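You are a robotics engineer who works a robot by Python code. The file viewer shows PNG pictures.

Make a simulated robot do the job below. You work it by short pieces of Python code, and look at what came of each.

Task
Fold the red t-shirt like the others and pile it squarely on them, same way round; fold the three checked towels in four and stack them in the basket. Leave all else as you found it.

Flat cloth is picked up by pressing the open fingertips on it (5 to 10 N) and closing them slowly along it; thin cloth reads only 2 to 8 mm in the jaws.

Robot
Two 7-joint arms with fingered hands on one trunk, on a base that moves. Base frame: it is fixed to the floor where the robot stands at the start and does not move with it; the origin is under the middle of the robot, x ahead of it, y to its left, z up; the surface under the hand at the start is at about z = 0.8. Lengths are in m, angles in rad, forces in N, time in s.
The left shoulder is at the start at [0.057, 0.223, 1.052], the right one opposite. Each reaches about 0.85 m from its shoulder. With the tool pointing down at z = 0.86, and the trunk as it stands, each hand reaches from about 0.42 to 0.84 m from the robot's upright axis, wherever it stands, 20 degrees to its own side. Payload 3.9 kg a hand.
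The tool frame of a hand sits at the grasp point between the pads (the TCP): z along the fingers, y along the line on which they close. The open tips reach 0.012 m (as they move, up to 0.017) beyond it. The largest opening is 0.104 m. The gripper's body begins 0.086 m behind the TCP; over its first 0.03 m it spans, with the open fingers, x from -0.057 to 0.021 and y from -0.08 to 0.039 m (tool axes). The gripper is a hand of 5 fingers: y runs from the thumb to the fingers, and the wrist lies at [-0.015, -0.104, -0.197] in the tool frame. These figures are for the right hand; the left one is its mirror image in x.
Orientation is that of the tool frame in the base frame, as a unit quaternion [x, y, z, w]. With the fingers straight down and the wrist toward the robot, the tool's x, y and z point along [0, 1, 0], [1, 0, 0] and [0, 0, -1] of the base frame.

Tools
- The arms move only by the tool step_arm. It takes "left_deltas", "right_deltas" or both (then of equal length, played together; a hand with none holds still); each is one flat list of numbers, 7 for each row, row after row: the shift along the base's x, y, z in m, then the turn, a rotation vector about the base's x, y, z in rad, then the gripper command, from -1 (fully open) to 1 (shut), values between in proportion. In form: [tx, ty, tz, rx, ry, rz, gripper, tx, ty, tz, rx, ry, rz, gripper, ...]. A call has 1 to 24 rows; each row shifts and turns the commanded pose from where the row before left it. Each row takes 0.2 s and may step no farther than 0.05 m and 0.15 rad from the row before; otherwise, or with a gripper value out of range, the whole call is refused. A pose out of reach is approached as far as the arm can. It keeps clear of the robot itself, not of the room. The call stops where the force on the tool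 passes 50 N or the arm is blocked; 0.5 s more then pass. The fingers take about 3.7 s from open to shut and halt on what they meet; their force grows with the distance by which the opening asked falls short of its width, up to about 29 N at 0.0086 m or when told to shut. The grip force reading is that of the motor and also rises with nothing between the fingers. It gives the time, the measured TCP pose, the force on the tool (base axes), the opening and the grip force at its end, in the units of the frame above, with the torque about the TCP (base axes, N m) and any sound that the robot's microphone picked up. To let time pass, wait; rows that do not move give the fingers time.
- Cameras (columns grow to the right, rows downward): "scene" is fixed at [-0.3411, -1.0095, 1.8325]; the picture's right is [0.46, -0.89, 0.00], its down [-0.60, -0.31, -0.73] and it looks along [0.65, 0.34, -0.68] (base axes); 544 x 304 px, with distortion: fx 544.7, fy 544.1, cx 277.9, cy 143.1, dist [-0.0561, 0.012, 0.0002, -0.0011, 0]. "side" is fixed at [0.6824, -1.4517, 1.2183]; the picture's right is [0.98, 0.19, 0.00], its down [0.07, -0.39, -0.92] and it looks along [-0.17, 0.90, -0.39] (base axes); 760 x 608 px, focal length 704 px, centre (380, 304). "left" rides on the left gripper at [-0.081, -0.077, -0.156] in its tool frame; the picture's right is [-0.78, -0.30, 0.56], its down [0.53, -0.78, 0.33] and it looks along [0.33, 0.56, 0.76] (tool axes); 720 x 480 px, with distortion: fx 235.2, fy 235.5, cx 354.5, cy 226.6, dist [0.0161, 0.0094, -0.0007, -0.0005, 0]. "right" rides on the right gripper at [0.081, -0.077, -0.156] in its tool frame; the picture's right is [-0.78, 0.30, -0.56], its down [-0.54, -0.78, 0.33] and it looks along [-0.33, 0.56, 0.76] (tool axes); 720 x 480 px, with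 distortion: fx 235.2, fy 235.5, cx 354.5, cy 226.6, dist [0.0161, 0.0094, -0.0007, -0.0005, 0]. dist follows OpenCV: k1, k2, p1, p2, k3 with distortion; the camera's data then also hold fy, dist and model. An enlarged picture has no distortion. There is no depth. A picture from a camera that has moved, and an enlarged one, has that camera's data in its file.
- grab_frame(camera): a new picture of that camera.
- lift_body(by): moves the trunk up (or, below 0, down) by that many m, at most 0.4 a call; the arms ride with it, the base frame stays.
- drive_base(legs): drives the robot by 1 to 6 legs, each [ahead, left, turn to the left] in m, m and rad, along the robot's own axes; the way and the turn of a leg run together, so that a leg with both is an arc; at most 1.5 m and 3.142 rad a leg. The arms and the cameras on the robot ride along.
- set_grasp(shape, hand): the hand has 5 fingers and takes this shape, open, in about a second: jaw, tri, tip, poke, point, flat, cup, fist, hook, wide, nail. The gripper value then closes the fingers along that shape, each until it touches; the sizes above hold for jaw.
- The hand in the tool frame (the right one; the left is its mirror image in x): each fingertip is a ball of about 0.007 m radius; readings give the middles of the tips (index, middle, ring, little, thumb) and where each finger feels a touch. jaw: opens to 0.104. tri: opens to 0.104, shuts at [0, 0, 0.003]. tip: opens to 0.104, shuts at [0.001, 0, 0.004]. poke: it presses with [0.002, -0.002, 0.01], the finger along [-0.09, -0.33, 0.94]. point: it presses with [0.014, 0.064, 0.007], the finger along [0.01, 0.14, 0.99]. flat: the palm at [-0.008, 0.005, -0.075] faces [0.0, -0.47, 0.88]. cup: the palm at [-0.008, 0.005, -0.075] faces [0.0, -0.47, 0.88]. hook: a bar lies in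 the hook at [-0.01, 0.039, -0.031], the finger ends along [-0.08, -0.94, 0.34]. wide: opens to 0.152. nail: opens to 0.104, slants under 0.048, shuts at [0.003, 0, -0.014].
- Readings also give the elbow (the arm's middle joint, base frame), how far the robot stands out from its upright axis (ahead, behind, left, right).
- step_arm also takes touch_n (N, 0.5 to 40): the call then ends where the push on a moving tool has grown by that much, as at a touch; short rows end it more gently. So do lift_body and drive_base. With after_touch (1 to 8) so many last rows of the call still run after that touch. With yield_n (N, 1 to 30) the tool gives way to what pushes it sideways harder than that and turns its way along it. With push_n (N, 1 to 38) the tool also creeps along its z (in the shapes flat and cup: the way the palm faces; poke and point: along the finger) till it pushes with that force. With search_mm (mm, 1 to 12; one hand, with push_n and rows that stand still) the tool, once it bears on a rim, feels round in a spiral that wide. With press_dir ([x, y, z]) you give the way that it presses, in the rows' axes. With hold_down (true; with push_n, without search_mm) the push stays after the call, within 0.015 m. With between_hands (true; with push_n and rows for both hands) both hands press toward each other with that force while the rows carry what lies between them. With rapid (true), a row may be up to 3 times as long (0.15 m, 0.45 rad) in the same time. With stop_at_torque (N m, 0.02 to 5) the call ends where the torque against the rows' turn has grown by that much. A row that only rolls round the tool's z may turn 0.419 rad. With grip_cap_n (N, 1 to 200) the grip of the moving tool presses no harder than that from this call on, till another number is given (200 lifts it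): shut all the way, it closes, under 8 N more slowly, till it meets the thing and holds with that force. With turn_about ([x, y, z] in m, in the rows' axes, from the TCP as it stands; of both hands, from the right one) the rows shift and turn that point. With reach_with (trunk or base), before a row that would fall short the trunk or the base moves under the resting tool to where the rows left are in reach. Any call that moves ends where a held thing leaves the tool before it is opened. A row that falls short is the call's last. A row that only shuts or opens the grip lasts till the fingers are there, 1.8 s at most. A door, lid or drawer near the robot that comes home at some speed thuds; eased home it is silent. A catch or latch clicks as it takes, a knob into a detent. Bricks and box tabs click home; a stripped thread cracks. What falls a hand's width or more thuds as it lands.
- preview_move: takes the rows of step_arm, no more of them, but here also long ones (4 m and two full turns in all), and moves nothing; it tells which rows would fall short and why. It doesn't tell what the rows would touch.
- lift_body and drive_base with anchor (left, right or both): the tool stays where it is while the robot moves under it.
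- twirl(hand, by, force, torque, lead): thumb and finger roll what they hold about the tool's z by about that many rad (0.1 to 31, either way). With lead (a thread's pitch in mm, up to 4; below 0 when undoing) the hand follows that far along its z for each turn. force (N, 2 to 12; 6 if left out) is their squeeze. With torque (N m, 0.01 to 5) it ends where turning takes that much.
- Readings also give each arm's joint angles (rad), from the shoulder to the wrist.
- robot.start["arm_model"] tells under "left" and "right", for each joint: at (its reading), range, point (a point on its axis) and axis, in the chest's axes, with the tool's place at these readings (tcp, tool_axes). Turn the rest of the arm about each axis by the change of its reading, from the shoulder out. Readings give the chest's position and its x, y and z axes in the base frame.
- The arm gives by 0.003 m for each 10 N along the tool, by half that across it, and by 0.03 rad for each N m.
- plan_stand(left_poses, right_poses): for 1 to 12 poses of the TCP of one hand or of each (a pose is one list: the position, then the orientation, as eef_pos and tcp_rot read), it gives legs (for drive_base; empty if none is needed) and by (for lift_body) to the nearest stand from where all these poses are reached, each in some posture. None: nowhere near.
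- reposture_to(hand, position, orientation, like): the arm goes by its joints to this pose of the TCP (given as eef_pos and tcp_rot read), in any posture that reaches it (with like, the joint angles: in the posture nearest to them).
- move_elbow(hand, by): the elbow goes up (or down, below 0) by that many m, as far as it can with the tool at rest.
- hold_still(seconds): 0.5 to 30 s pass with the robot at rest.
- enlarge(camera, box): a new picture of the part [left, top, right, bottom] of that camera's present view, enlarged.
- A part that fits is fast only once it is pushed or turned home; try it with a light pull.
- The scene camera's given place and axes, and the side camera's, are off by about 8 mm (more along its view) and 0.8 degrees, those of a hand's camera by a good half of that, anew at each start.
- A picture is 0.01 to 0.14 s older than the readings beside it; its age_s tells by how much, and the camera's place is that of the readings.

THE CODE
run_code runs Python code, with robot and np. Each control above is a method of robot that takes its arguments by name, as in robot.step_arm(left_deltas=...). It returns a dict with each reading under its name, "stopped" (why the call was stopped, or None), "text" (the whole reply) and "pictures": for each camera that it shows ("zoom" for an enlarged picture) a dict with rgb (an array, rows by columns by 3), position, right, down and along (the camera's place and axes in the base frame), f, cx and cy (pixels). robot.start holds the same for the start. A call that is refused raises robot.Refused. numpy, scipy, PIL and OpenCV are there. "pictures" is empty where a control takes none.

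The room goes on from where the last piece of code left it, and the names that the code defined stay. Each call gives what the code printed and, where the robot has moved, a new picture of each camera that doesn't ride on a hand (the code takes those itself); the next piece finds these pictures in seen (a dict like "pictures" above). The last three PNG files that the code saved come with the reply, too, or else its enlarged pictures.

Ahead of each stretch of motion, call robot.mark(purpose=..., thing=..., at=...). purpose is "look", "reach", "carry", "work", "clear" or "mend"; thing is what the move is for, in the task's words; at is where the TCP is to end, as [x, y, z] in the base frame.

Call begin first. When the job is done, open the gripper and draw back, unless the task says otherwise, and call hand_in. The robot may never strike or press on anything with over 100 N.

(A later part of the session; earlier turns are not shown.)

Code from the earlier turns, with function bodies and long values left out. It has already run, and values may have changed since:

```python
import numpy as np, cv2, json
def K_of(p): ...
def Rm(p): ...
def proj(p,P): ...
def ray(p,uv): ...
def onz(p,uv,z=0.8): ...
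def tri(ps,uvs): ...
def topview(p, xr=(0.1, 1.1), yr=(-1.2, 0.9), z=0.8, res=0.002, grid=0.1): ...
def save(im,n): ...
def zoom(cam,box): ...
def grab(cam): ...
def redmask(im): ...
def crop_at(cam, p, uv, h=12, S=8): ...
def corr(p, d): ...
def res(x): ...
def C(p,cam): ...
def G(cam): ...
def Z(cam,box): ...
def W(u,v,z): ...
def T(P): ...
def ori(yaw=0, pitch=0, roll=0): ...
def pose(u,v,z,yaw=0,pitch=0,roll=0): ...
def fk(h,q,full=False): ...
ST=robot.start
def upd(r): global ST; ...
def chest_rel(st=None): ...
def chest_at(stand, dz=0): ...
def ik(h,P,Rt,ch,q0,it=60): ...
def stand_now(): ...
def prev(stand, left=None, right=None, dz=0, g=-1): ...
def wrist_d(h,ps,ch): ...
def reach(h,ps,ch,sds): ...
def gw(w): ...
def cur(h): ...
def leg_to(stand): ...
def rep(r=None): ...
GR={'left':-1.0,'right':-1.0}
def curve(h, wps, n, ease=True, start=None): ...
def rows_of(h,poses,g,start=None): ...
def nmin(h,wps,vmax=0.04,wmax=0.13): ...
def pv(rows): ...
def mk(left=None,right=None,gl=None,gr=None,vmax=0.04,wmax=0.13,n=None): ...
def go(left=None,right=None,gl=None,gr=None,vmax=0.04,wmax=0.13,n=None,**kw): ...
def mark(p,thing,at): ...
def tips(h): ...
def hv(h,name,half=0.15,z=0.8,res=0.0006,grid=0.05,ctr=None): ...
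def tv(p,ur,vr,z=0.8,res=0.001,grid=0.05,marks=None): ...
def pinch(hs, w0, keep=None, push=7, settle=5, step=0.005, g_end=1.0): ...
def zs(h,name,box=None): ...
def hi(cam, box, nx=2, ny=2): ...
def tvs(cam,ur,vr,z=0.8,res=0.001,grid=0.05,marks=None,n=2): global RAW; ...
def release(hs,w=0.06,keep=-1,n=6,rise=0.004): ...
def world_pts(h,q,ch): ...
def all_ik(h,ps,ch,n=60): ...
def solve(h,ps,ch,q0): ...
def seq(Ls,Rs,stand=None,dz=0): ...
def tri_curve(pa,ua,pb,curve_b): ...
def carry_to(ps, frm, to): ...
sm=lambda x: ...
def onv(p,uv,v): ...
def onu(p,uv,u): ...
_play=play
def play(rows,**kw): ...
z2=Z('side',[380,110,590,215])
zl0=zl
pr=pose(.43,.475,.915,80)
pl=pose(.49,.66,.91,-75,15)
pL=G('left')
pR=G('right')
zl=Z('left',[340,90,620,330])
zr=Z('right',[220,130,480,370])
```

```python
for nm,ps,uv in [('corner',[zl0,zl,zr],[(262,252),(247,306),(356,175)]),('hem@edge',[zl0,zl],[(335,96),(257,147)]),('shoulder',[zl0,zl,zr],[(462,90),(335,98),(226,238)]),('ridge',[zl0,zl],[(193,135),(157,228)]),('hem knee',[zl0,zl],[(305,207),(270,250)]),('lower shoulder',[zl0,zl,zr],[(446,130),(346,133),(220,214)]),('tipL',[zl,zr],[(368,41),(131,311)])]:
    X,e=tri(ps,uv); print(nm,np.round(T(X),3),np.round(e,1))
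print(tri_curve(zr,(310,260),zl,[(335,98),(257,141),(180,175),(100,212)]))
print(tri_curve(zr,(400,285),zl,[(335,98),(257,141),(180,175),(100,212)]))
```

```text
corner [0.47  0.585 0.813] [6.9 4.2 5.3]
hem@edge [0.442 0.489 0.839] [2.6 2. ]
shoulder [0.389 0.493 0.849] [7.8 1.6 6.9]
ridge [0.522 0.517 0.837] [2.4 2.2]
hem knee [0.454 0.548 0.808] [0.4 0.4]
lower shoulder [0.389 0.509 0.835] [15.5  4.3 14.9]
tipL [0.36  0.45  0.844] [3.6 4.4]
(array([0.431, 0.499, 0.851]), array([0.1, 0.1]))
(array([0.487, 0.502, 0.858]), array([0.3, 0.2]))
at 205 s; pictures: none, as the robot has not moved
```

```python
pr=pose(.425,.485,.857,85)
mark('mend','red t-shirt: lift the top layer at the left edge',pose(.475,.38,.97))
go(right=[pr],vmax=0.016); rep()
play({'right':np.array([[0,0,0,0,0,0,gw(w)] for w in (.032,.026,.02,.014,.008,0,0,0,0)])}); rep()
go(right=[pose(.428,.478,.895,85)],gr=1,vmax=0.012); rep()
zl=Z('left',[340,70,620,310]); save(zl['rgb'],'l.png')
```

```text
t 206.8 stopped: None | stand [-0.046  0.397  0.995] chest z 1.1815
  left [0.4898 0.6602 0.9103] ypr [-75.   14.8  -0.1] F [-0.1  0.4  0.1] open 0.0314 grip 0.1 elbow [0.16 0.86 1.07] q [ 1.04  0.84 -0.92  1.23  1.99 -1.23 -1.21]
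  right [0.425  0.4841 0.8564] ypr [84.9  0.3 -0.2] F [ 0.1 -0.2  0.6] open 0.0383 grip 0.1 elbow [0.27 0.12 1.05] q [ 1.16  0.26 -1.31  1.39  1.4  -1.03 -0.47]
t 210.1 stopped: None | stand [-0.046  0.397  0.995] chest z 1.1815
  left [0.4897 0.6603 0.9103] ypr [-75.   14.8  -0.1] F [0.1 0.6 0.2] open 0.0314 grip 0.1 elbow [0.16 0.86 1.07] q [ 1.04  0.84 -0.92  1.22  1.99 -1.23 -1.21]
  right [0.4249 0.4845 0.8568] ypr [84.9  0.3 -0.2] F [-0.4 -0.2  0.8] open 0.0073 grip 29.1 elbow [0.27 0.12 1.05] q [ 1.16  0.26 -1.31  1.39  1.4  -1.03 -0.47]
t 211.6 stopped: None | stand [-0.046  0.397  0.995] chest z 1.1815
  left [0.4898 0.6602 0.9103] ypr [-75.   14.8  -0.1] F [0.1 0.5 0.2] open 0.0314 grip 0.1 elbow [0.16 0.86 1.07] q [ 1.04  0.84 -0.92  1.23  1.99 -1.23 -1.21]
  right [0.4275 0.4778 0.8949] ypr [85.  -0.3  0.2] F [-0.2 -0.3  0.2] open 0.0059 grip 29.0 elbow [0.28 0.11 1.06] q [ 1.22  0.27 -1.27  1.43  1.43 -1.1  -0.44]
at 212 s; pictures: scene, side, l.png
```

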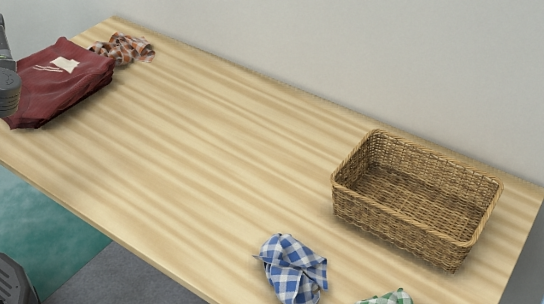

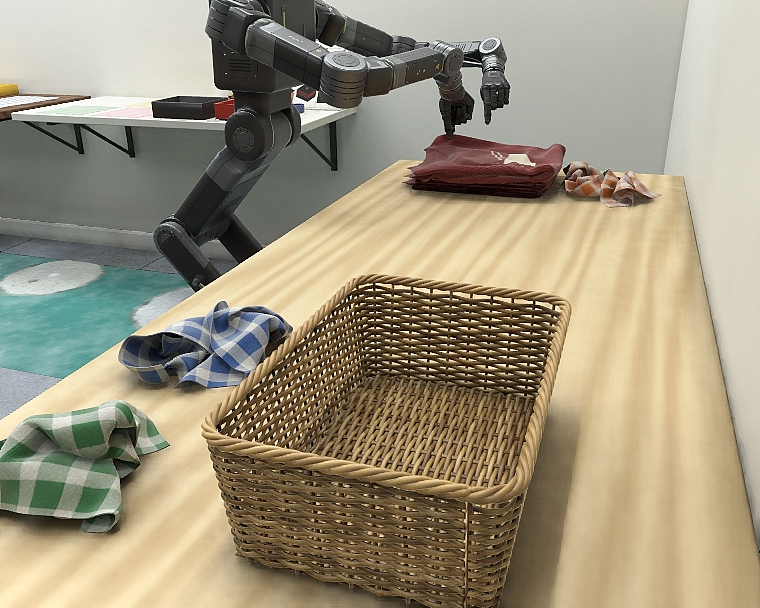

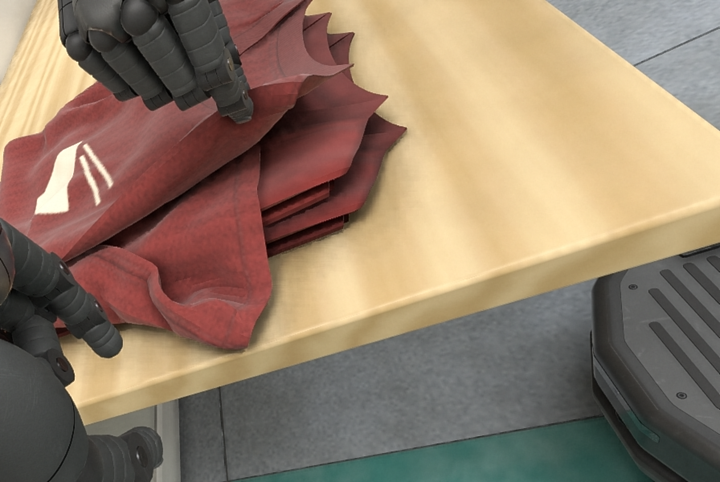

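```python
mark('mend','red t-shirt: loose flap corner',pose(.472,.565,.815))
go(right=[pose(.445,.44,.945,85,-5),pose(.468,.385,.968,85,-10)],left=[pose(.474,.615,.85,-80,27),pose(.469,.592,.824,-80,30)],gr=1,gl=gw(.032),vmax=0.016); rep()
print(tips('left'))
zl=Z('left',[300,90,620,350]); save(zl['rgb'],'l.png')
save(G('right')['rgb'],'r.png')
```

```text
t 214.2 stopped: None | stand [-0.046  0.397  0.995] chest z 1.1815
  left [0.4691 0.592  0.8245] ypr [-80.   30.3  -0.3] F [-0.   0.9  0.4] open 0.0307 grip 0.0 elbow [0.16 0.82 1.  ] q [ 0.79  0.69 -0.83  1.09  2.18 -1.18 -1.57]
  right [0.4687 0.3853 0.9683] ypr [85.1 -9.8 -0.3] F [-0.2 -0.1 -0.1] open 0.0053 grip 29.0 elbow [0.29 0.08 1.12] q [ 1.4   0.36 -1.24  1.36  1.56 -1.36 -0.53]
[[0.47308071 0.57074934 0.83248494]
 [0.47341232 0.61996819 0.86288386]
 [0.48770103 0.62960864 0.86877321]
 [0.49806085 0.63672811 0.87434881]
 [0.46607754 0.61008454 0.80928671]]
at 215 s; pictures: scene, side, l.png, r.png
```

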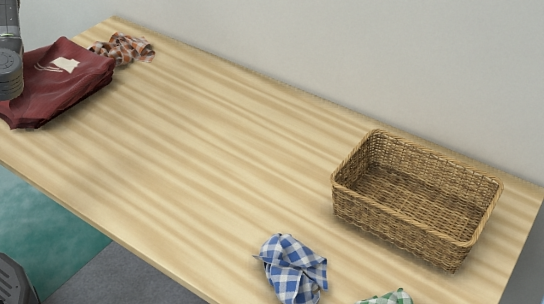

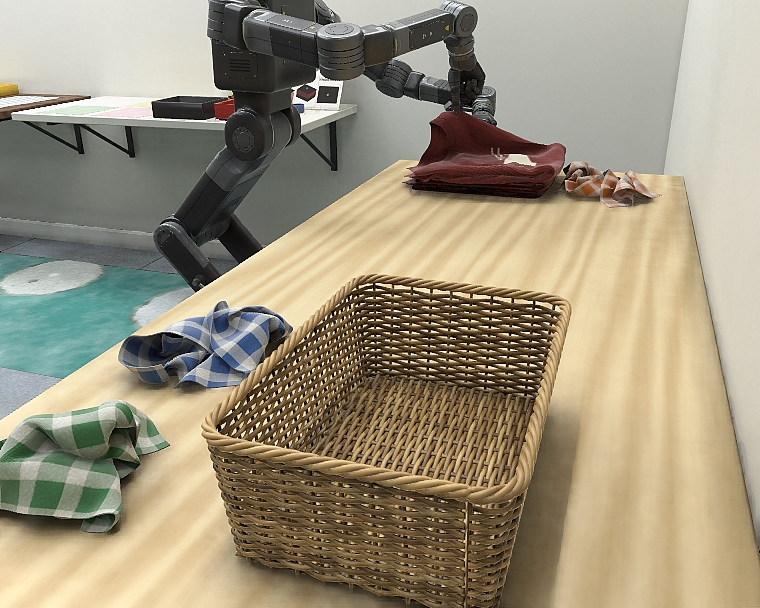

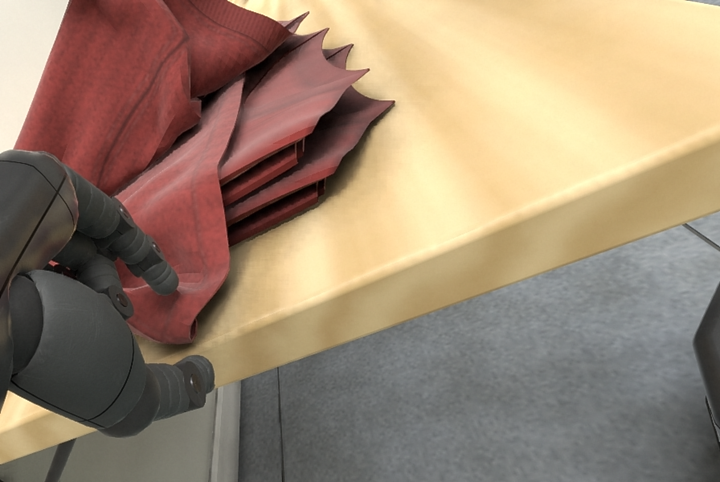

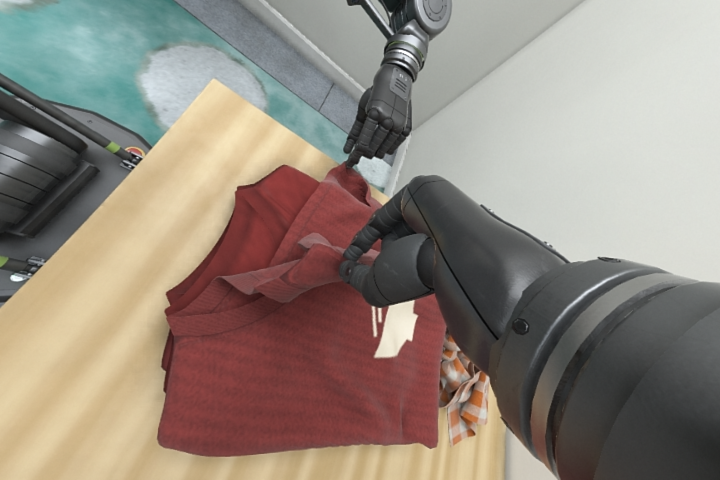

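```python
go(left=[pose(.474,.567,.8235,-80,30)],gl=gw(.032),vmax=0.008)
n=7; ps=[pose(.474+.002*i/n,.567-.007*i/n,.8235-.008*i/n,-80,30) for i in range(1,n+1)]; ps+= [ps[-1]]*3
play({'left':rows_of('left',ps,[gw(.032*(1-i/n)) for i in range(1,n+1)]+[1,1,1])}); rep()
zl=Z('left',[310,170,520,340]); save(zl['rgb'],'l.png')
```

```text
t 219.7 stopped: None | stand [-0.046  0.397  0.995] chest z 1.1816
  left [0.4764 0.5675 0.8217] ypr [-79.4  29.2   0.1] F [-4.4 14.9 12.9] open 0.029 grip 4.3 elbow [0.16 0.81 1.  ] q [ 0.81  0.65 -0.85  1.11  2.12 -1.12 -1.52]
  right [0.4674 0.3865 0.9685] ypr [85.  -9.9 -0.3] F [-0.2 -0.1  0. ] open 0.0053 grip 29.3 elbow [0.29 0.08 1.12] q [ 1.4   0.36 -1.24  1.35  1.56 -1.36 -0.54]
   left_touch [None, None, None, None, [-0.0044, -0.0276, 0.0112]]
at 220 s; pictures: scene, side, l.png
```

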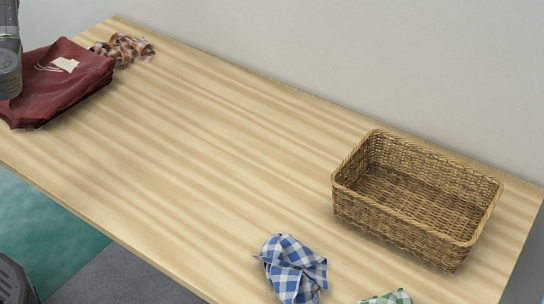

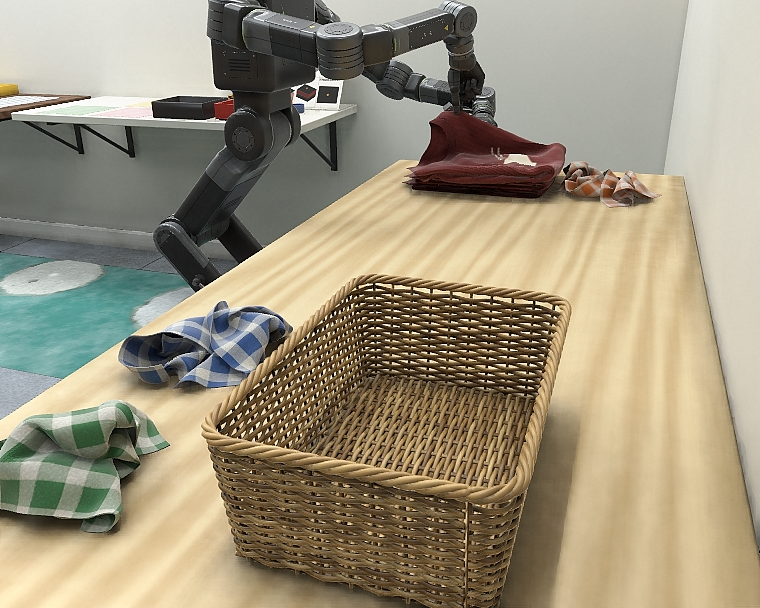

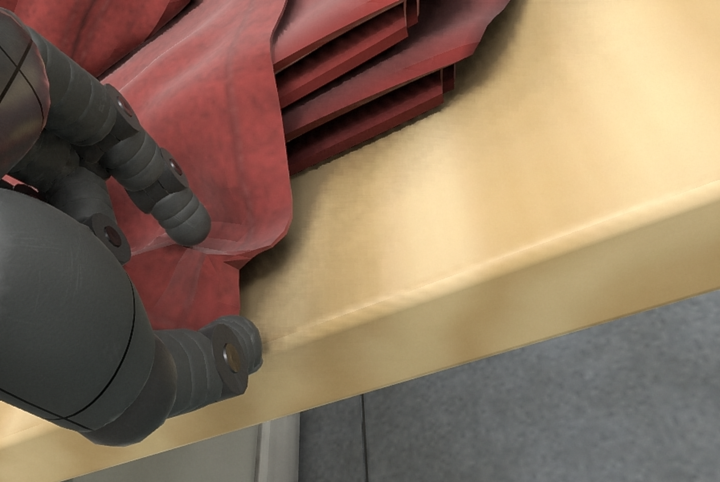

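```python
ps=[pose(.475,.571,.8275,-80,30),pose(.475,.569,.828,-80,30),pose(.475,.565,.827,-80,30),pose(.475,.561,.826,-80,30)]
# the commanded pose is 7 mm further in and 6 mm lower than the measured one: start from it
st=pose(.476,.560,.8155,-80,30)
play({'left':rows_of('left',[ps[0]]+ps,gw(.032),start=st)},touch_n=8); rep()
zl=Z('left',[310,170,520,340]); save(zl['rgb'],'l.png')
```

```text
t 221.6 stopped: None | stand [-0.046  0.397  0.995] chest z 1.1813
  left [0.4748 0.5605 0.8258] ypr [-79.8  30.    0. ] F [-0.   0.8  0.1] open 0.033 grip 0.1 elbow [0.16 0.81 1.  ] q [ 0.81  0.66 -0.86  1.13  2.15 -1.1  -1.52]
  right [0.4684 0.3857 0.9683] ypr [85.1 -9.8 -0.3] F [ 0.  -0.1 -0.2] open 0.0053 grip 28.9 elbow [0.29 0.08 1.12] q [ 1.4   0.36 -1.24  1.36  1.56 -1.36 -0.53]
at 222 s; pictures: scene, side, l.png
```

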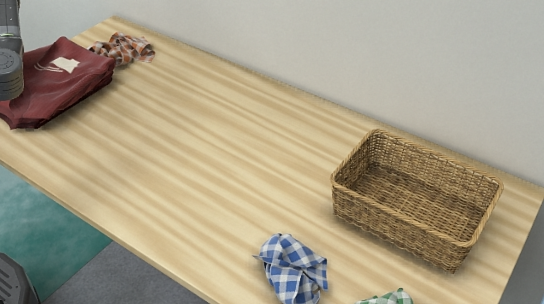

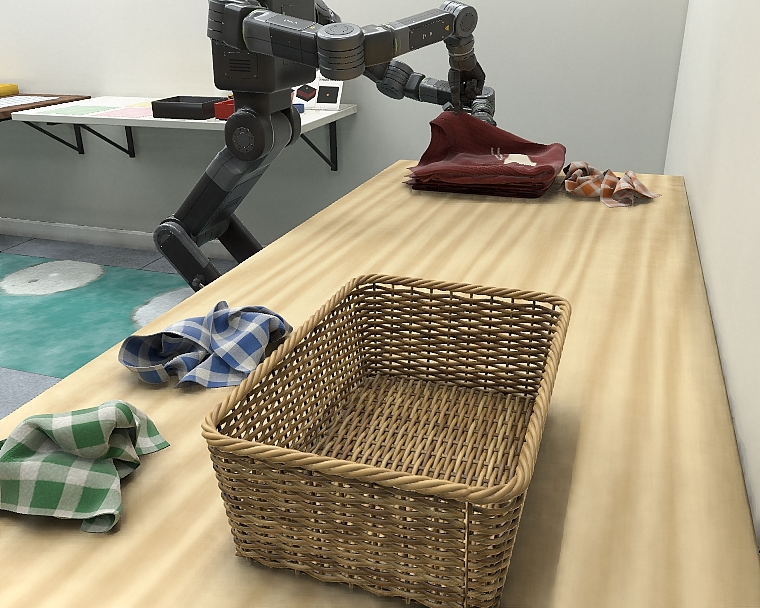

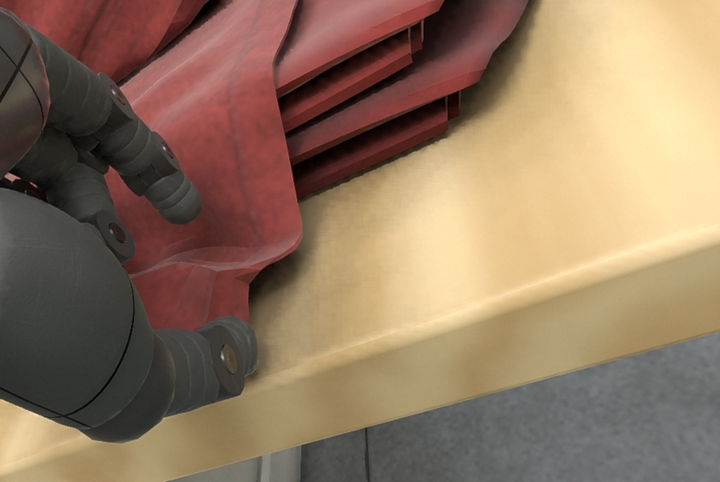

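```python
n=8; ps=[];gs=[]
for i in range(1,n+1):
    w=.033*(1-i/n); p=30-14*min(1,i/4); we=max(w,0.006)
    ps.append(pose(.476,.5605-.005*i/n,.8012+np.sin(np.radians(p))*(we/2+.0131)+.0112*np.cos(np.radians(p)),-80,p)); gs.append(gw(w))
ps+=[ps[-1]]*3; gs+=[1,1,1]
play({'left':rows_of('left',ps,gs)}); rep()
zl=Z('left',[310,170,520,340]); save(zl['rgb'],'l.png')
```

```text
t 224.8 stopped: None | stand [-0.046  0.397  0.995] chest z 1.1813
  left [0.4766 0.5559 0.8163] ypr [-79.8  16.    0.2] F [0.3 0.6 0.5] open 0.0063 grip 28.7 elbow [0.18 0.81 1.02] q [ 0.92  0.66 -1.01  1.22  1.92 -1.04 -1.27]
  right [0.4684 0.3856 0.9682] ypr [85.1 -9.8 -0.3] F [-0.2 -0.2 -0.1] open 0.0053 grip 29.2 elbow [0.29 0.08 1.12] q [ 1.4   0.36 -1.24  1.36  1.56 -1.36 -0.53]
at 225 s; pictures: scene, side, l.png
```

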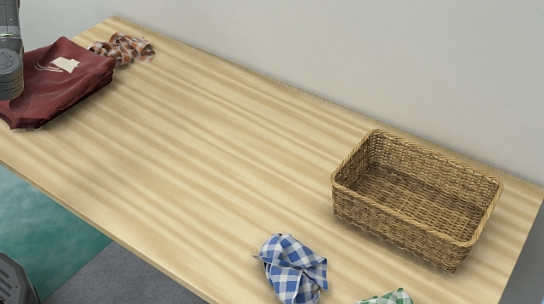

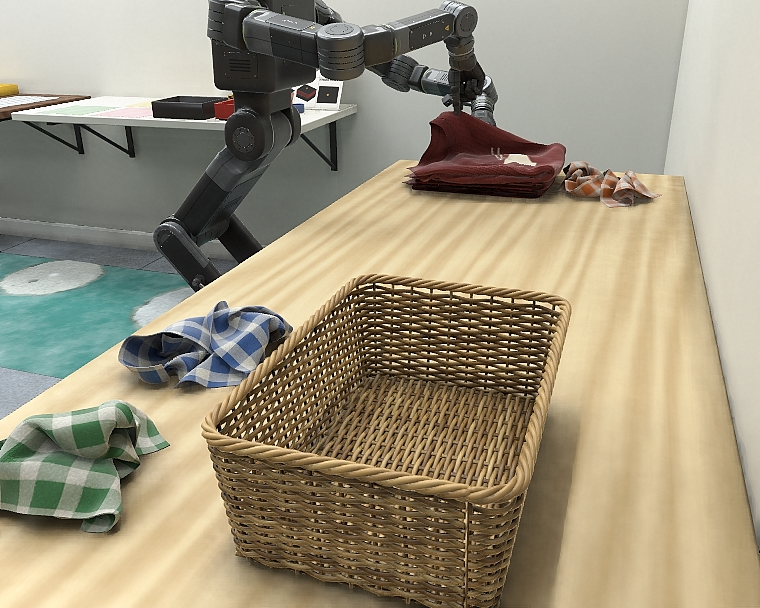

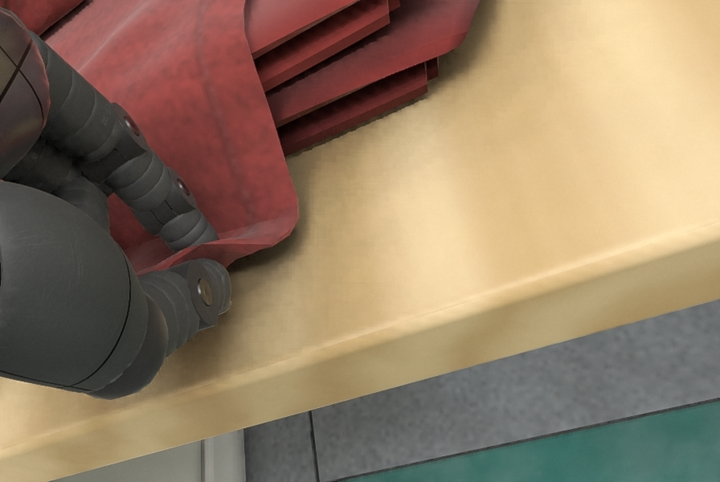

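```python
L=[pose(.474,.548,.86,-80,20),pose(.47,.51,.892,-82,28),pose(.467,.47,.882,-85,35),pose(.465,.447,.866,-85,38)]
mark('mend','red t-shirt: fold the loose flap back in',L[-1])
go(left=L,gl=1,vmax=0.018); rep()
pR=G('right'); pL=G('left')
save(pL['rgb'],'l.png'); save(Z('right',[220,120,440,320])['rgb'],'r.png')
save(np.hstack([tv(pR,(0.33,0.75),(0.3,0.62),z=0.845,res=0.0007),tv(pL,(0.33,0.75),(0.3,0.62),z=0.845,res=0.0007)]),'t1.png')
```

```text
t 228.1 stopped: None | stand [-0.046  0.397  0.995] chest z 1.1813
  left [0.4646 0.4467 0.8661] ypr [-85.2  37.8   0. ] F [0.3 0.9 0.8] open 0.0056 grip 29.5 elbow [0.18 0.77 0.98] q [ 0.81  0.5  -0.86  1.22  2.13 -1.04 -1.44]
  right [0.4688 0.3853 0.968 ] ypr [85.1 -9.8 -0.3] F [-0.1 -0.2 -0.1] open 0.0053 grip 29.0 elbow [0.29 0.08 1.12] q [ 1.4   0.36 -1.24  1.36  1.56 -1.36 -0.53]
at 228 s; pictures: scene, side, l.png, r.png, t1.png
```

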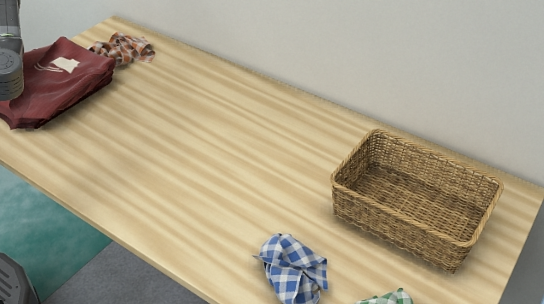

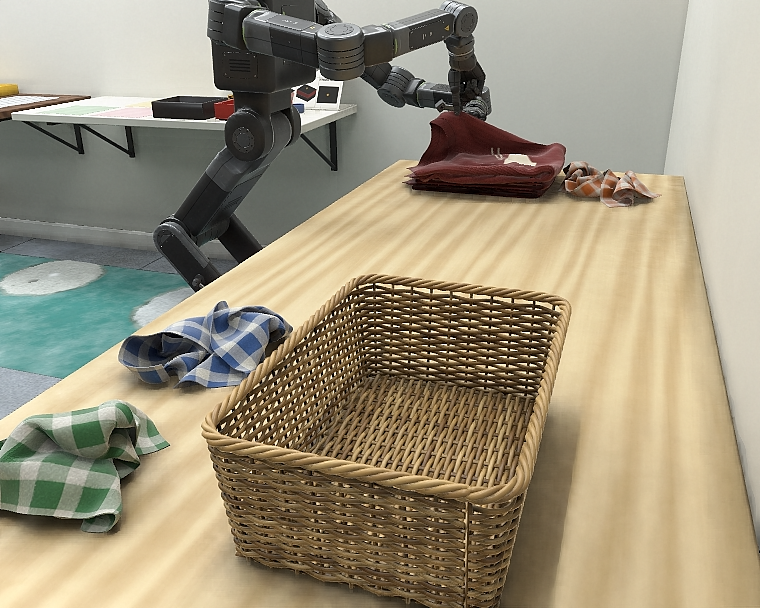

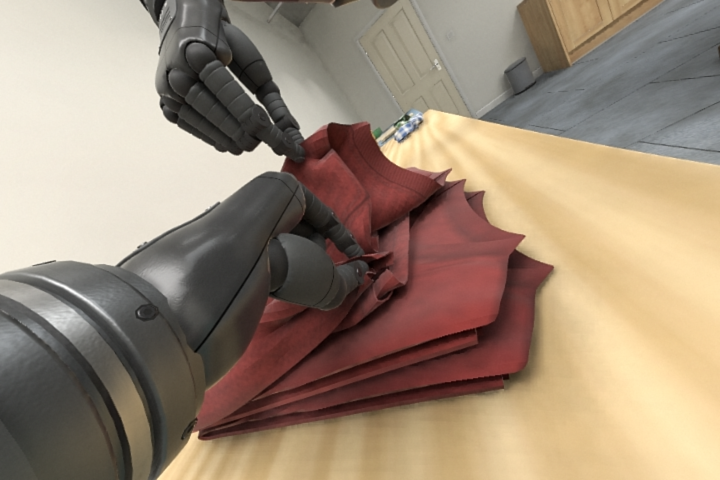

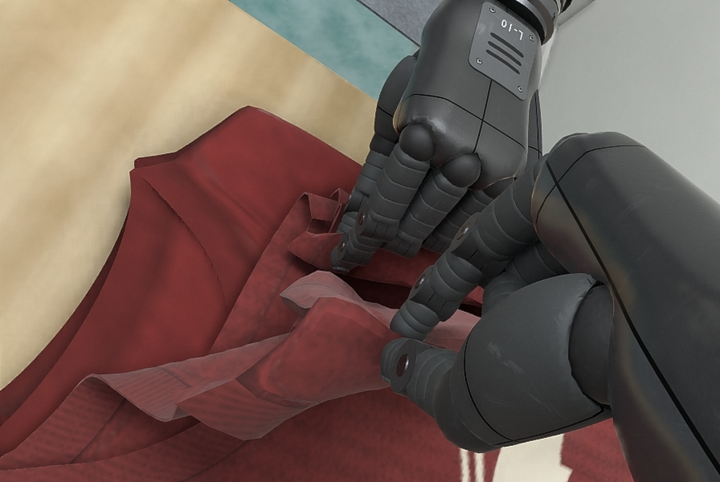

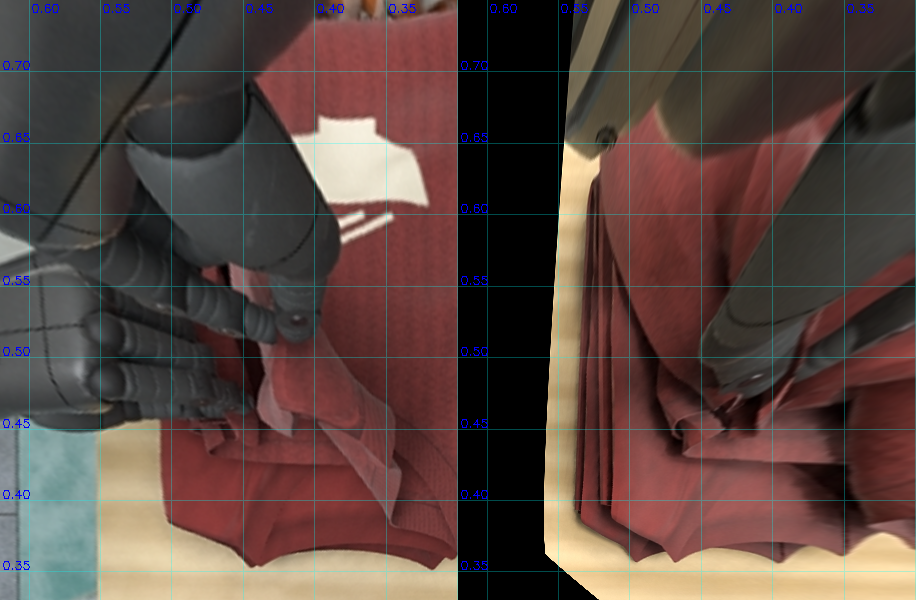

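```python
mark('clear','red t-shirt',pose(.47,.60,.93))
ps=[pose(.465,.447,.866,-85,38)]*2+[pose(.465,.447,.866+.003*i,-85,38) for i in range(1,5)]; ps+=[ps[-1]]*2
play({'left':rows_of('left',ps,[gw(w) for w in (.012,.012,.018,.025,.032,.036,.036,.036)])}); rep()
save(Z('left',[290,170,470,350])['rgb'],'l0.png')
if ST['left_opening']>0.03:
    go(left=[pose(.466,.48,.905,-85,35),pose(.48,.60,.93,-70,15)],vmax=0.025); rep()
    pL=G('left'); save(pL['rgb'],'l.png'); save(Z('right',[220,120,440,320])['rgb'],'r.png')
```

```text
t 229.8 stopped: None | stand [-0.046  0.397  0.995] chest z 1.1811
  left [0.4652 0.4463 0.8788] ypr [-85.4  38.3   0.4] F [0.5 1.1 0.3] open 0.0327 grip 0.1 elbow [0.18 0.78 0.99] q [ 0.84  0.52 -0.88  1.25  2.16 -1.02 -1.43]
  right [0.4688 0.3852 0.968 ] ypr [85.1 -9.8 -0.3] F [ 0.  -0.1 -0.2] open 0.0053 grip 29.3 elbow [0.29 0.08 1.12] q [ 1.4   0.36 -1.24  1.36  1.56 -1.36 -0.53]
t 232.8 stopped: None | stand [-0.046  0.397  0.995] chest z 1.1808
  left [0.4804 0.6012 0.9289] ypr [-69.7  14.8  -0.2] F [-0.1  0.6  0.3] open 0.033 grip 0.1 elbow [0.16 0.86 1.07] q [ 1.05  0.87 -0.99  1.47  1.89 -1.04 -0.92]
  right [0.4689 0.3858 0.9679] ypr [85.1 -9.8 -0.3] F [-0.1 -0.2  0. ] open 0.0053 grip 29.0 elbow [0.29 0.08 1.12] q [ 1.4   0.36 -1.24  1.36  1.56 -1.36 -0.53]
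at 233 s; pictures: scene, side, l0.png, l.png, r.png
```

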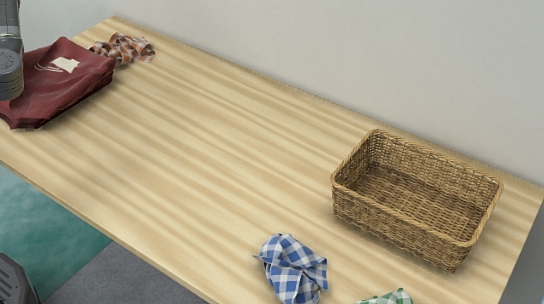

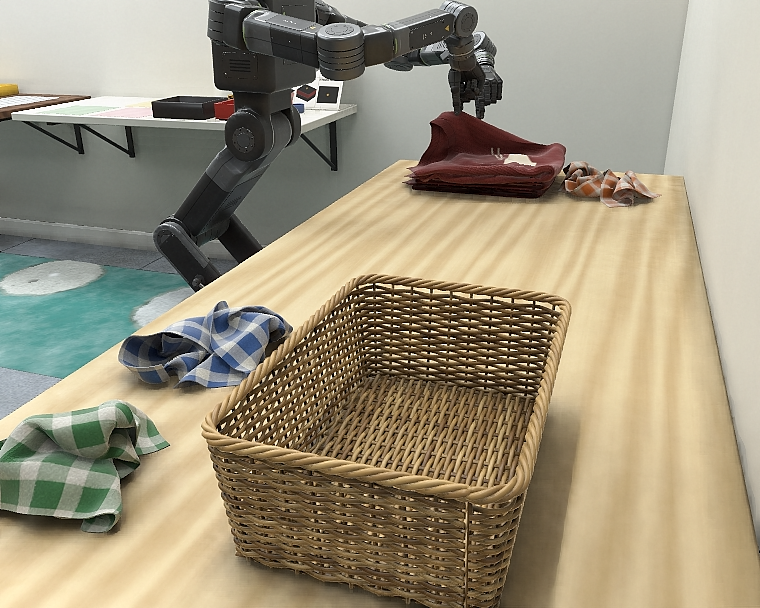

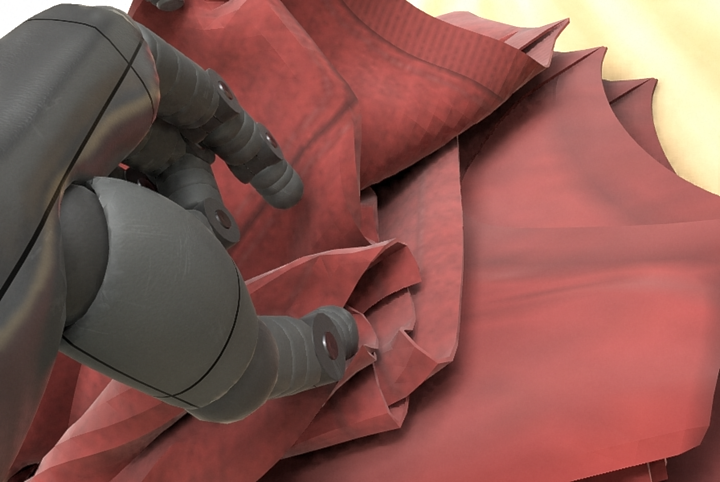

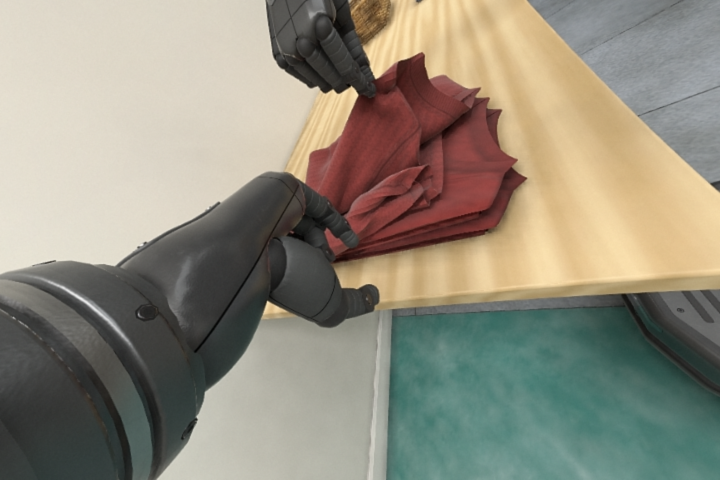

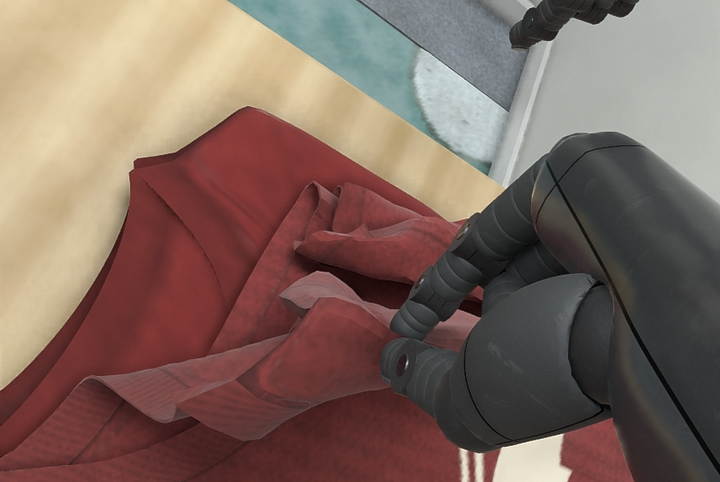

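```python
mark('mend','red t-shirt: lay the top layer back',pose(.425,.488,.872))
go(right=[pose(.445,.445,.94,85,-3),pose(.428,.48,.898,85,3),pose(.424,.49,.872,85,5)],left=[pose(.48,.66,.94,-65,10)],gr=1,vmax=0.016); rep()
save(Z('left',[340,70,620,310])['rgb'],'l0.png')
mark('clear','red t-shirt',pose(.43,.50,.93))
release(['right'],0.05,keep=-1)
go(right=[pose(.43,.505,.915,80,3),pose(.47,.40,.97,50,0)],vmax=0.03); rep()
pL=G('left'); pR=G('right'); save(np.hstack([pL['rgb'],pR['rgb']]),'l.png')
z2=Z('side',[380,110,590,215]); save(z2['rgb'],'z2.png')
```

```text
t 236.1 stopped: None | stand [-0.046  0.397  0.995] chest z 1.1813
  left [0.48   0.6599 0.9408] ypr [-65.2  10.    0. ] F [0.3 0.7 0.1] open 0.033 grip 0.0 elbow [0.15 0.88 1.09] q [ 1.11  0.96 -1.01  1.45  1.87 -1.1  -0.88]
  right [0.4237 0.49   0.8716] ypr [85.   4.8  0.3] F [ 0.2 -0.7  0.3] open 0.0053 grip 29.1 elbow [0.27 0.11 1.04] q [ 1.14  0.28 -1.26  1.42  1.43 -1.   -0.49]
t 239.1 stopped: None | stand [-0.046  0.397  0.995] chest z 1.1813
  left [0.48   0.6598 0.9407] ypr [-65.2  10.    0. ] F [0.3 0.5 0.1] open 0.033 grip 0.0 elbow [0.15 0.88 1.09] q [ 1.11  0.96 -1.01  1.45  1.87 -1.1  -0.88]
  right [0.4257 0.5105 0.8759] ypr [85.   4.8  0.3] F [-0.1 -0.3  0.5] open 0.0482 grip 0.0 elbow [0.27 0.13 1.04] q [ 1.16  0.22 -1.27  1.38  1.42 -1.   -0.48]
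t 241.2 stopped: None | stand [-0.046  0.397  0.995] chest z 1.1807
  left [0.4799 0.6599 0.9407] ypr [-65.2  10.    0. ] F [0.2 0.5 0.1] open 0.033 grip 0.2 elbow [0.15 0.88 1.09] q [ 1.11  0.96 -1.    1.45  1.87 -1.1  -0.88]
  right [0.4702 0.3998 0.9699] ypr [49.9 -0.  -0.3] F [-0.1 -0.1  0.1] open 0.0485 grip 0.0 elbow [0.27 0.05 1.1 ] q [ 1.33  0.47 -1.23  1.66  1.16 -1.18  0.28]
at 241 s; pictures: scene, side, l0.png, l.png, z2.png
```

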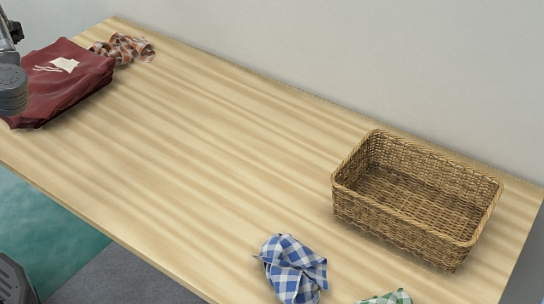

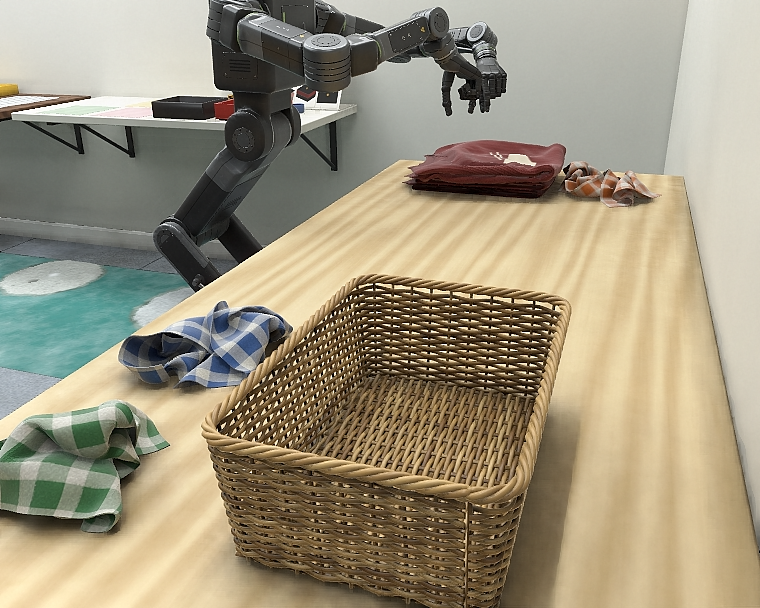

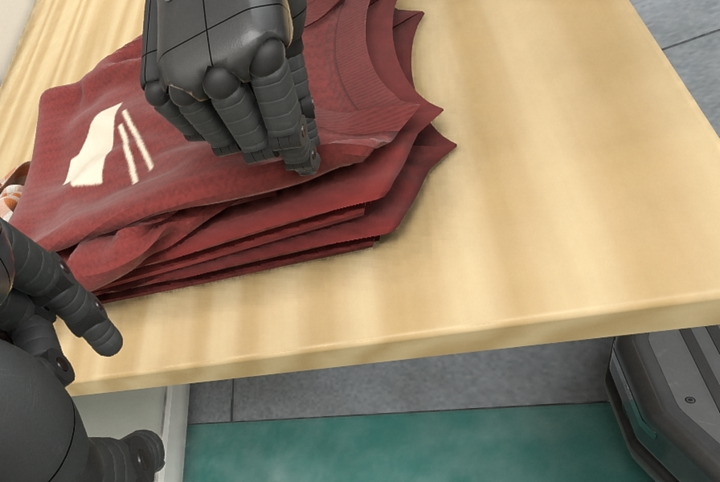

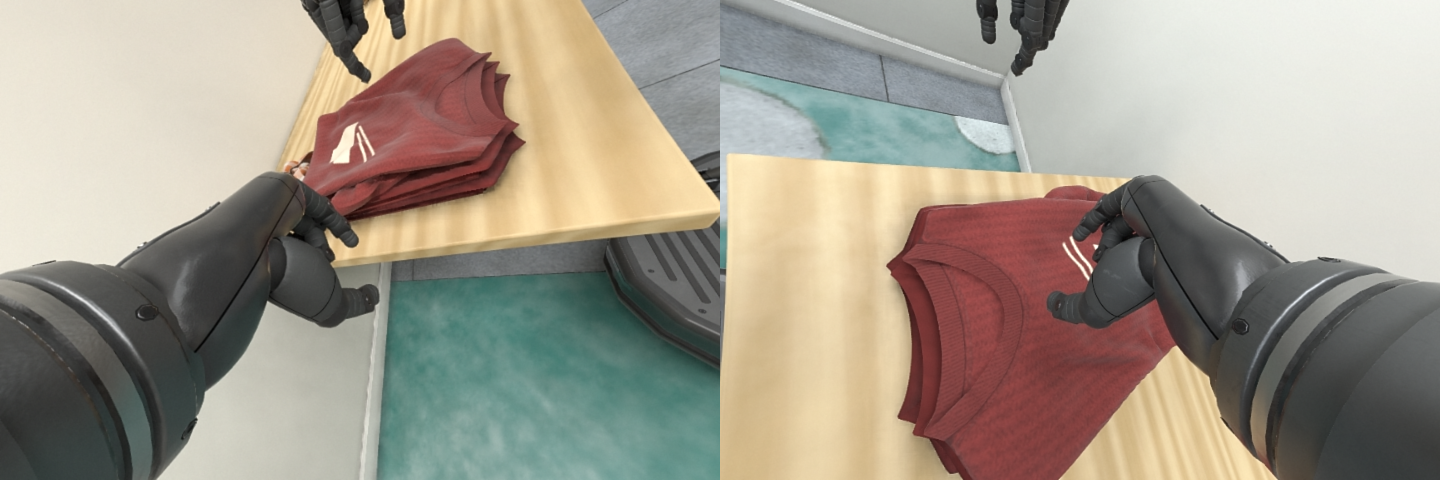

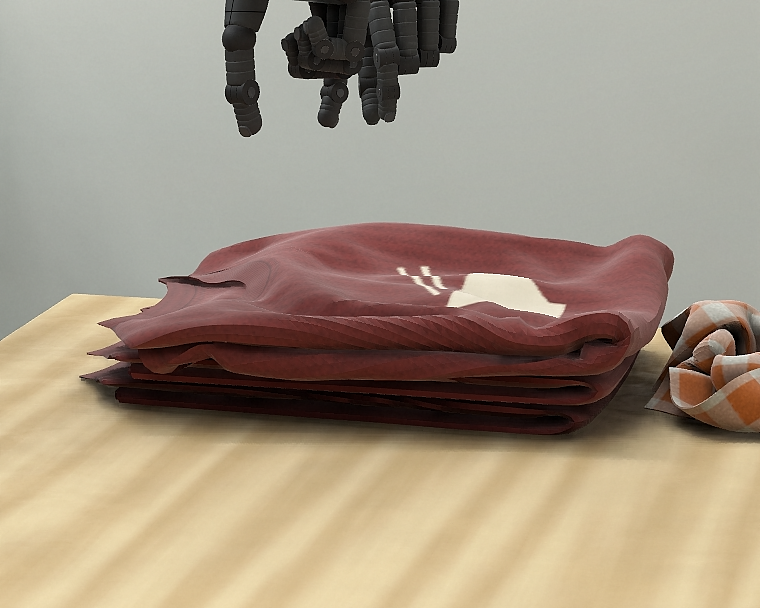

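```python
zl=Z('left',[290,90,540,260]); zr=Z('right',[150,150,450,350])
save(zl['rgb'],'l.png'); save(zr['rgb'],'r.png')
save(np.hstack([tv(pR,(0.3,0.78),(0.18,0.6),z=0.85,res=0.0007),tv(pL,(0.3,0.78),(0.18,0.6),z=0.85,res=0.0007)]),'t1.png')
print(onv(z2,(380,223),0.45),onv(z2,(635,236),0.49))
```

```text
[0.53176878 0.45       0.88984162] [0.70312485 0.49       0.88104055]
at 241 s; pictures: l.png, r.png, t1.png
```

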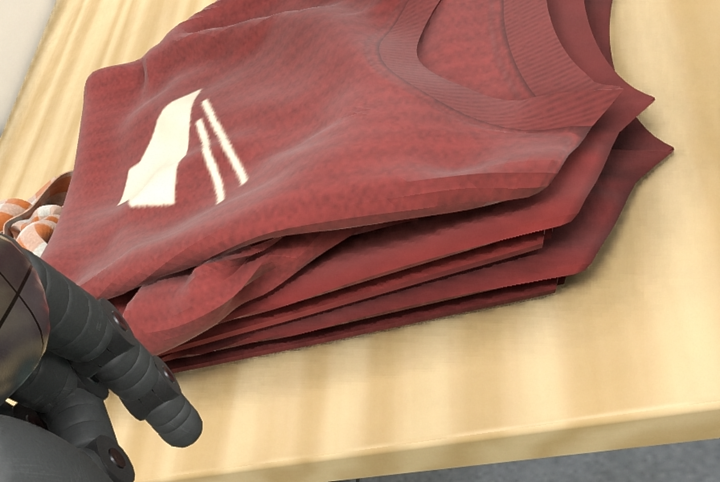

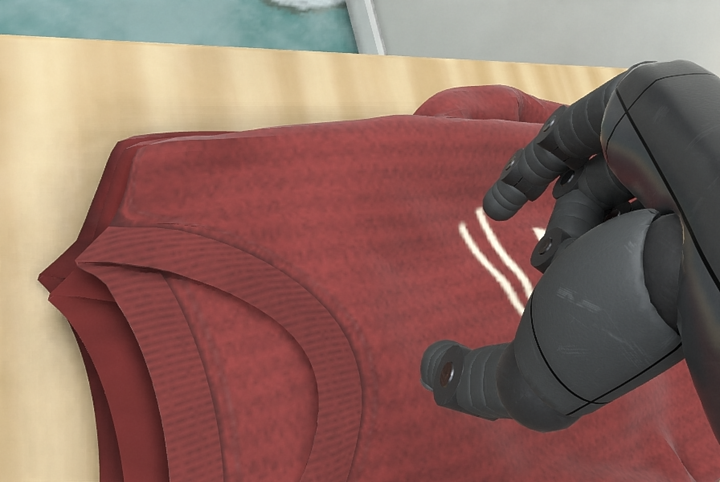

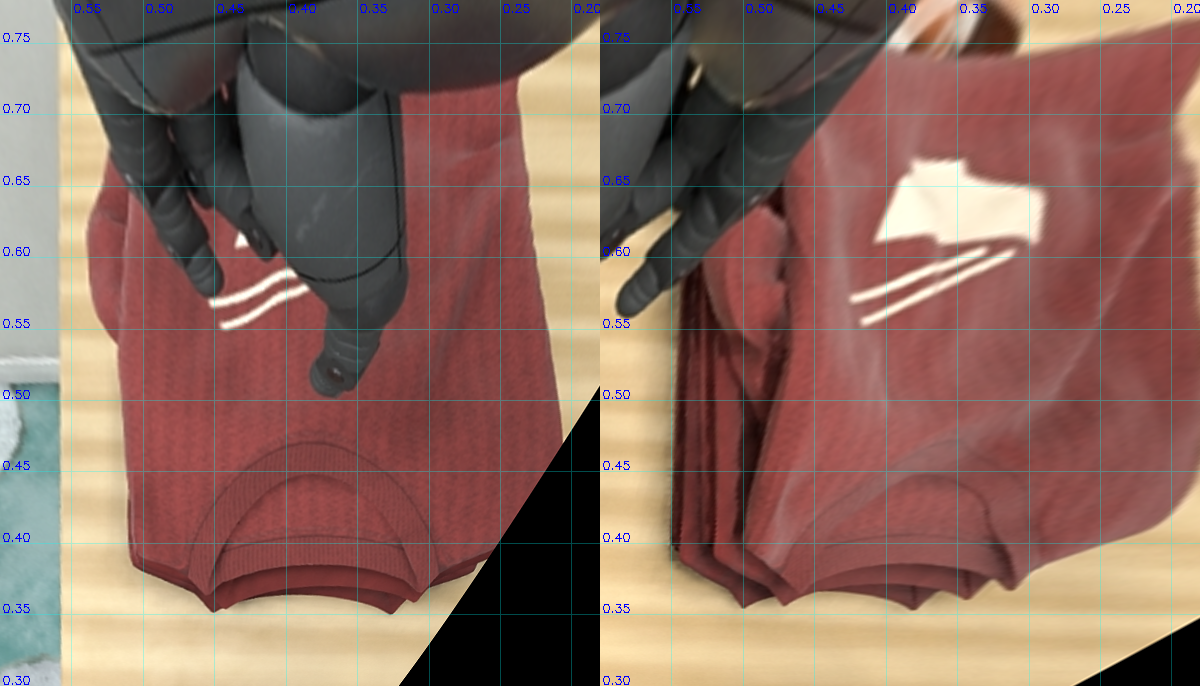

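```python
mark('work','red t-shirt: push the left edge flush',pose(.595,.512,.853))
go(left=[pose(.56,.61,.91,-35,3),pose(.597,.568,.856,-8,0)],right=[pose(.55,.22,.98,25,5),pose(.62,.13,.98,10,10)],gl=gw(.035)); rep()
go(left=[pose(.597,.511,.853,-5,0)],vmax=0.012,touch_n=4); rep()
go(left=[pose(.595,.53,.87,-5,0),pose(.585,.50,.93,-5,15)],vmax=0.025); rep()
upd(robot.set_grasp(shape='flat',hand='left')); GR['left']=-1; rep(); print(ST['left_fingertips'])
save(G('left')['rgb'],'l.png'); save(G('right')['rgb'],'r.png')
z2=Z('side',[380,90,620,215]); save(z2['rgb'],'z2.png')
```

```text
t 244.3 stopped: None | stand [-0.046  0.397  0.995] chest z 1.1811
  left [0.5967 0.5675 0.856 ] ypr [-8.2  0.1  0.2] F [0.4 0.7 0.3] open 0.033 grip 0.1 elbow [0.24 0.77 1.07] q [ 1.22  0.5  -1.29  1.23  0.85 -0.98  0.64]
  right [0.6193 0.1311 0.98  ] ypr [10.1 10.1  0.2] F [-0.2 -0.4  0.1] open 0.0485 grip 0.1 elbow [ 0.21 -0.04  1.11] q [ 1.28  0.79 -1.1   1.37  1.   -0.97  0.41]
t 247.0 stopped: None | stand [-0.046  0.397  0.995] chest z 1.1811
  left [0.5965 0.5113 0.8535] ypr [-4.8 -0.2  0.1] F [-0.   0.9  0.5] open 0.033 grip 0.1 elbow [0.26 0.73 1.07] q [ 1.22  0.37 -1.3   1.19  0.75 -1.06  0.79]
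  right [0.6195 0.1305 0.9797] ypr [10.1 10.1  0.2] F [ 0.1 -0.4  0.2] open 0.0485 grip 0.0 elbow [ 0.21 -0.04  1.11] q [ 1.28  0.79 -1.1   1.37  1.   -0.97  0.41]
t 248.9 stopped: None | stand [-0.046  0.397  0.995] chest z 1.1815
  left [0.5852 0.4993 0.9293] ypr [-4.8 15.  -0.2] F [0.2 1.  0.2] open 0.0337 grip 0.1 elbow [0.24 0.77 1.07] q [ 1.22  0.49 -1.28  1.54  0.48 -1.1   1.03]
  right [0.6196 0.1303 0.9794] ypr [10.1 10.1  0.2] F [-0.1 -0.1  0.2] open 0.0485 grip 0.0 elbow [ 0.21 -0.04  1.11] q [ 1.28  0.79 -1.1   1.36  1.   -0.97  0.41]
t 249.8 stopped: None | stand [-0.046  0.397  0.995] chest z 1.1815
  left [0.5854 0.5    0.9293] ypr [-4.8 15.  -0.2] F [0.3 0.9 0.4] open 0.096 grip 0.1 elbow [0.24 0.77 1.07] q [ 1.22  0.5  -1.28  1.54  0.48 -1.1   1.03]
  right [0.6196 0.1306 0.9797] ypr [10.1 10.1  0.2] F [-0.1 -0.3  0.1] open 0.0485 grip 0.0 elbow [ 0.21 -0.04  1.11] q [ 1.28  0.79 -1.1   1.36  1.   -0.97  0.41]
[[-0.01, 0.0936, -0.0211], [0.0104, 0.0992, -0.0126], [0.0331, 0.0934, -0.0195], [0.0559, 0.065, -0.0268], [-0.0449, 0.0546, -0.0468]]
at 250 s; pictures: scene, side, l.png, r.png, z2.png
```

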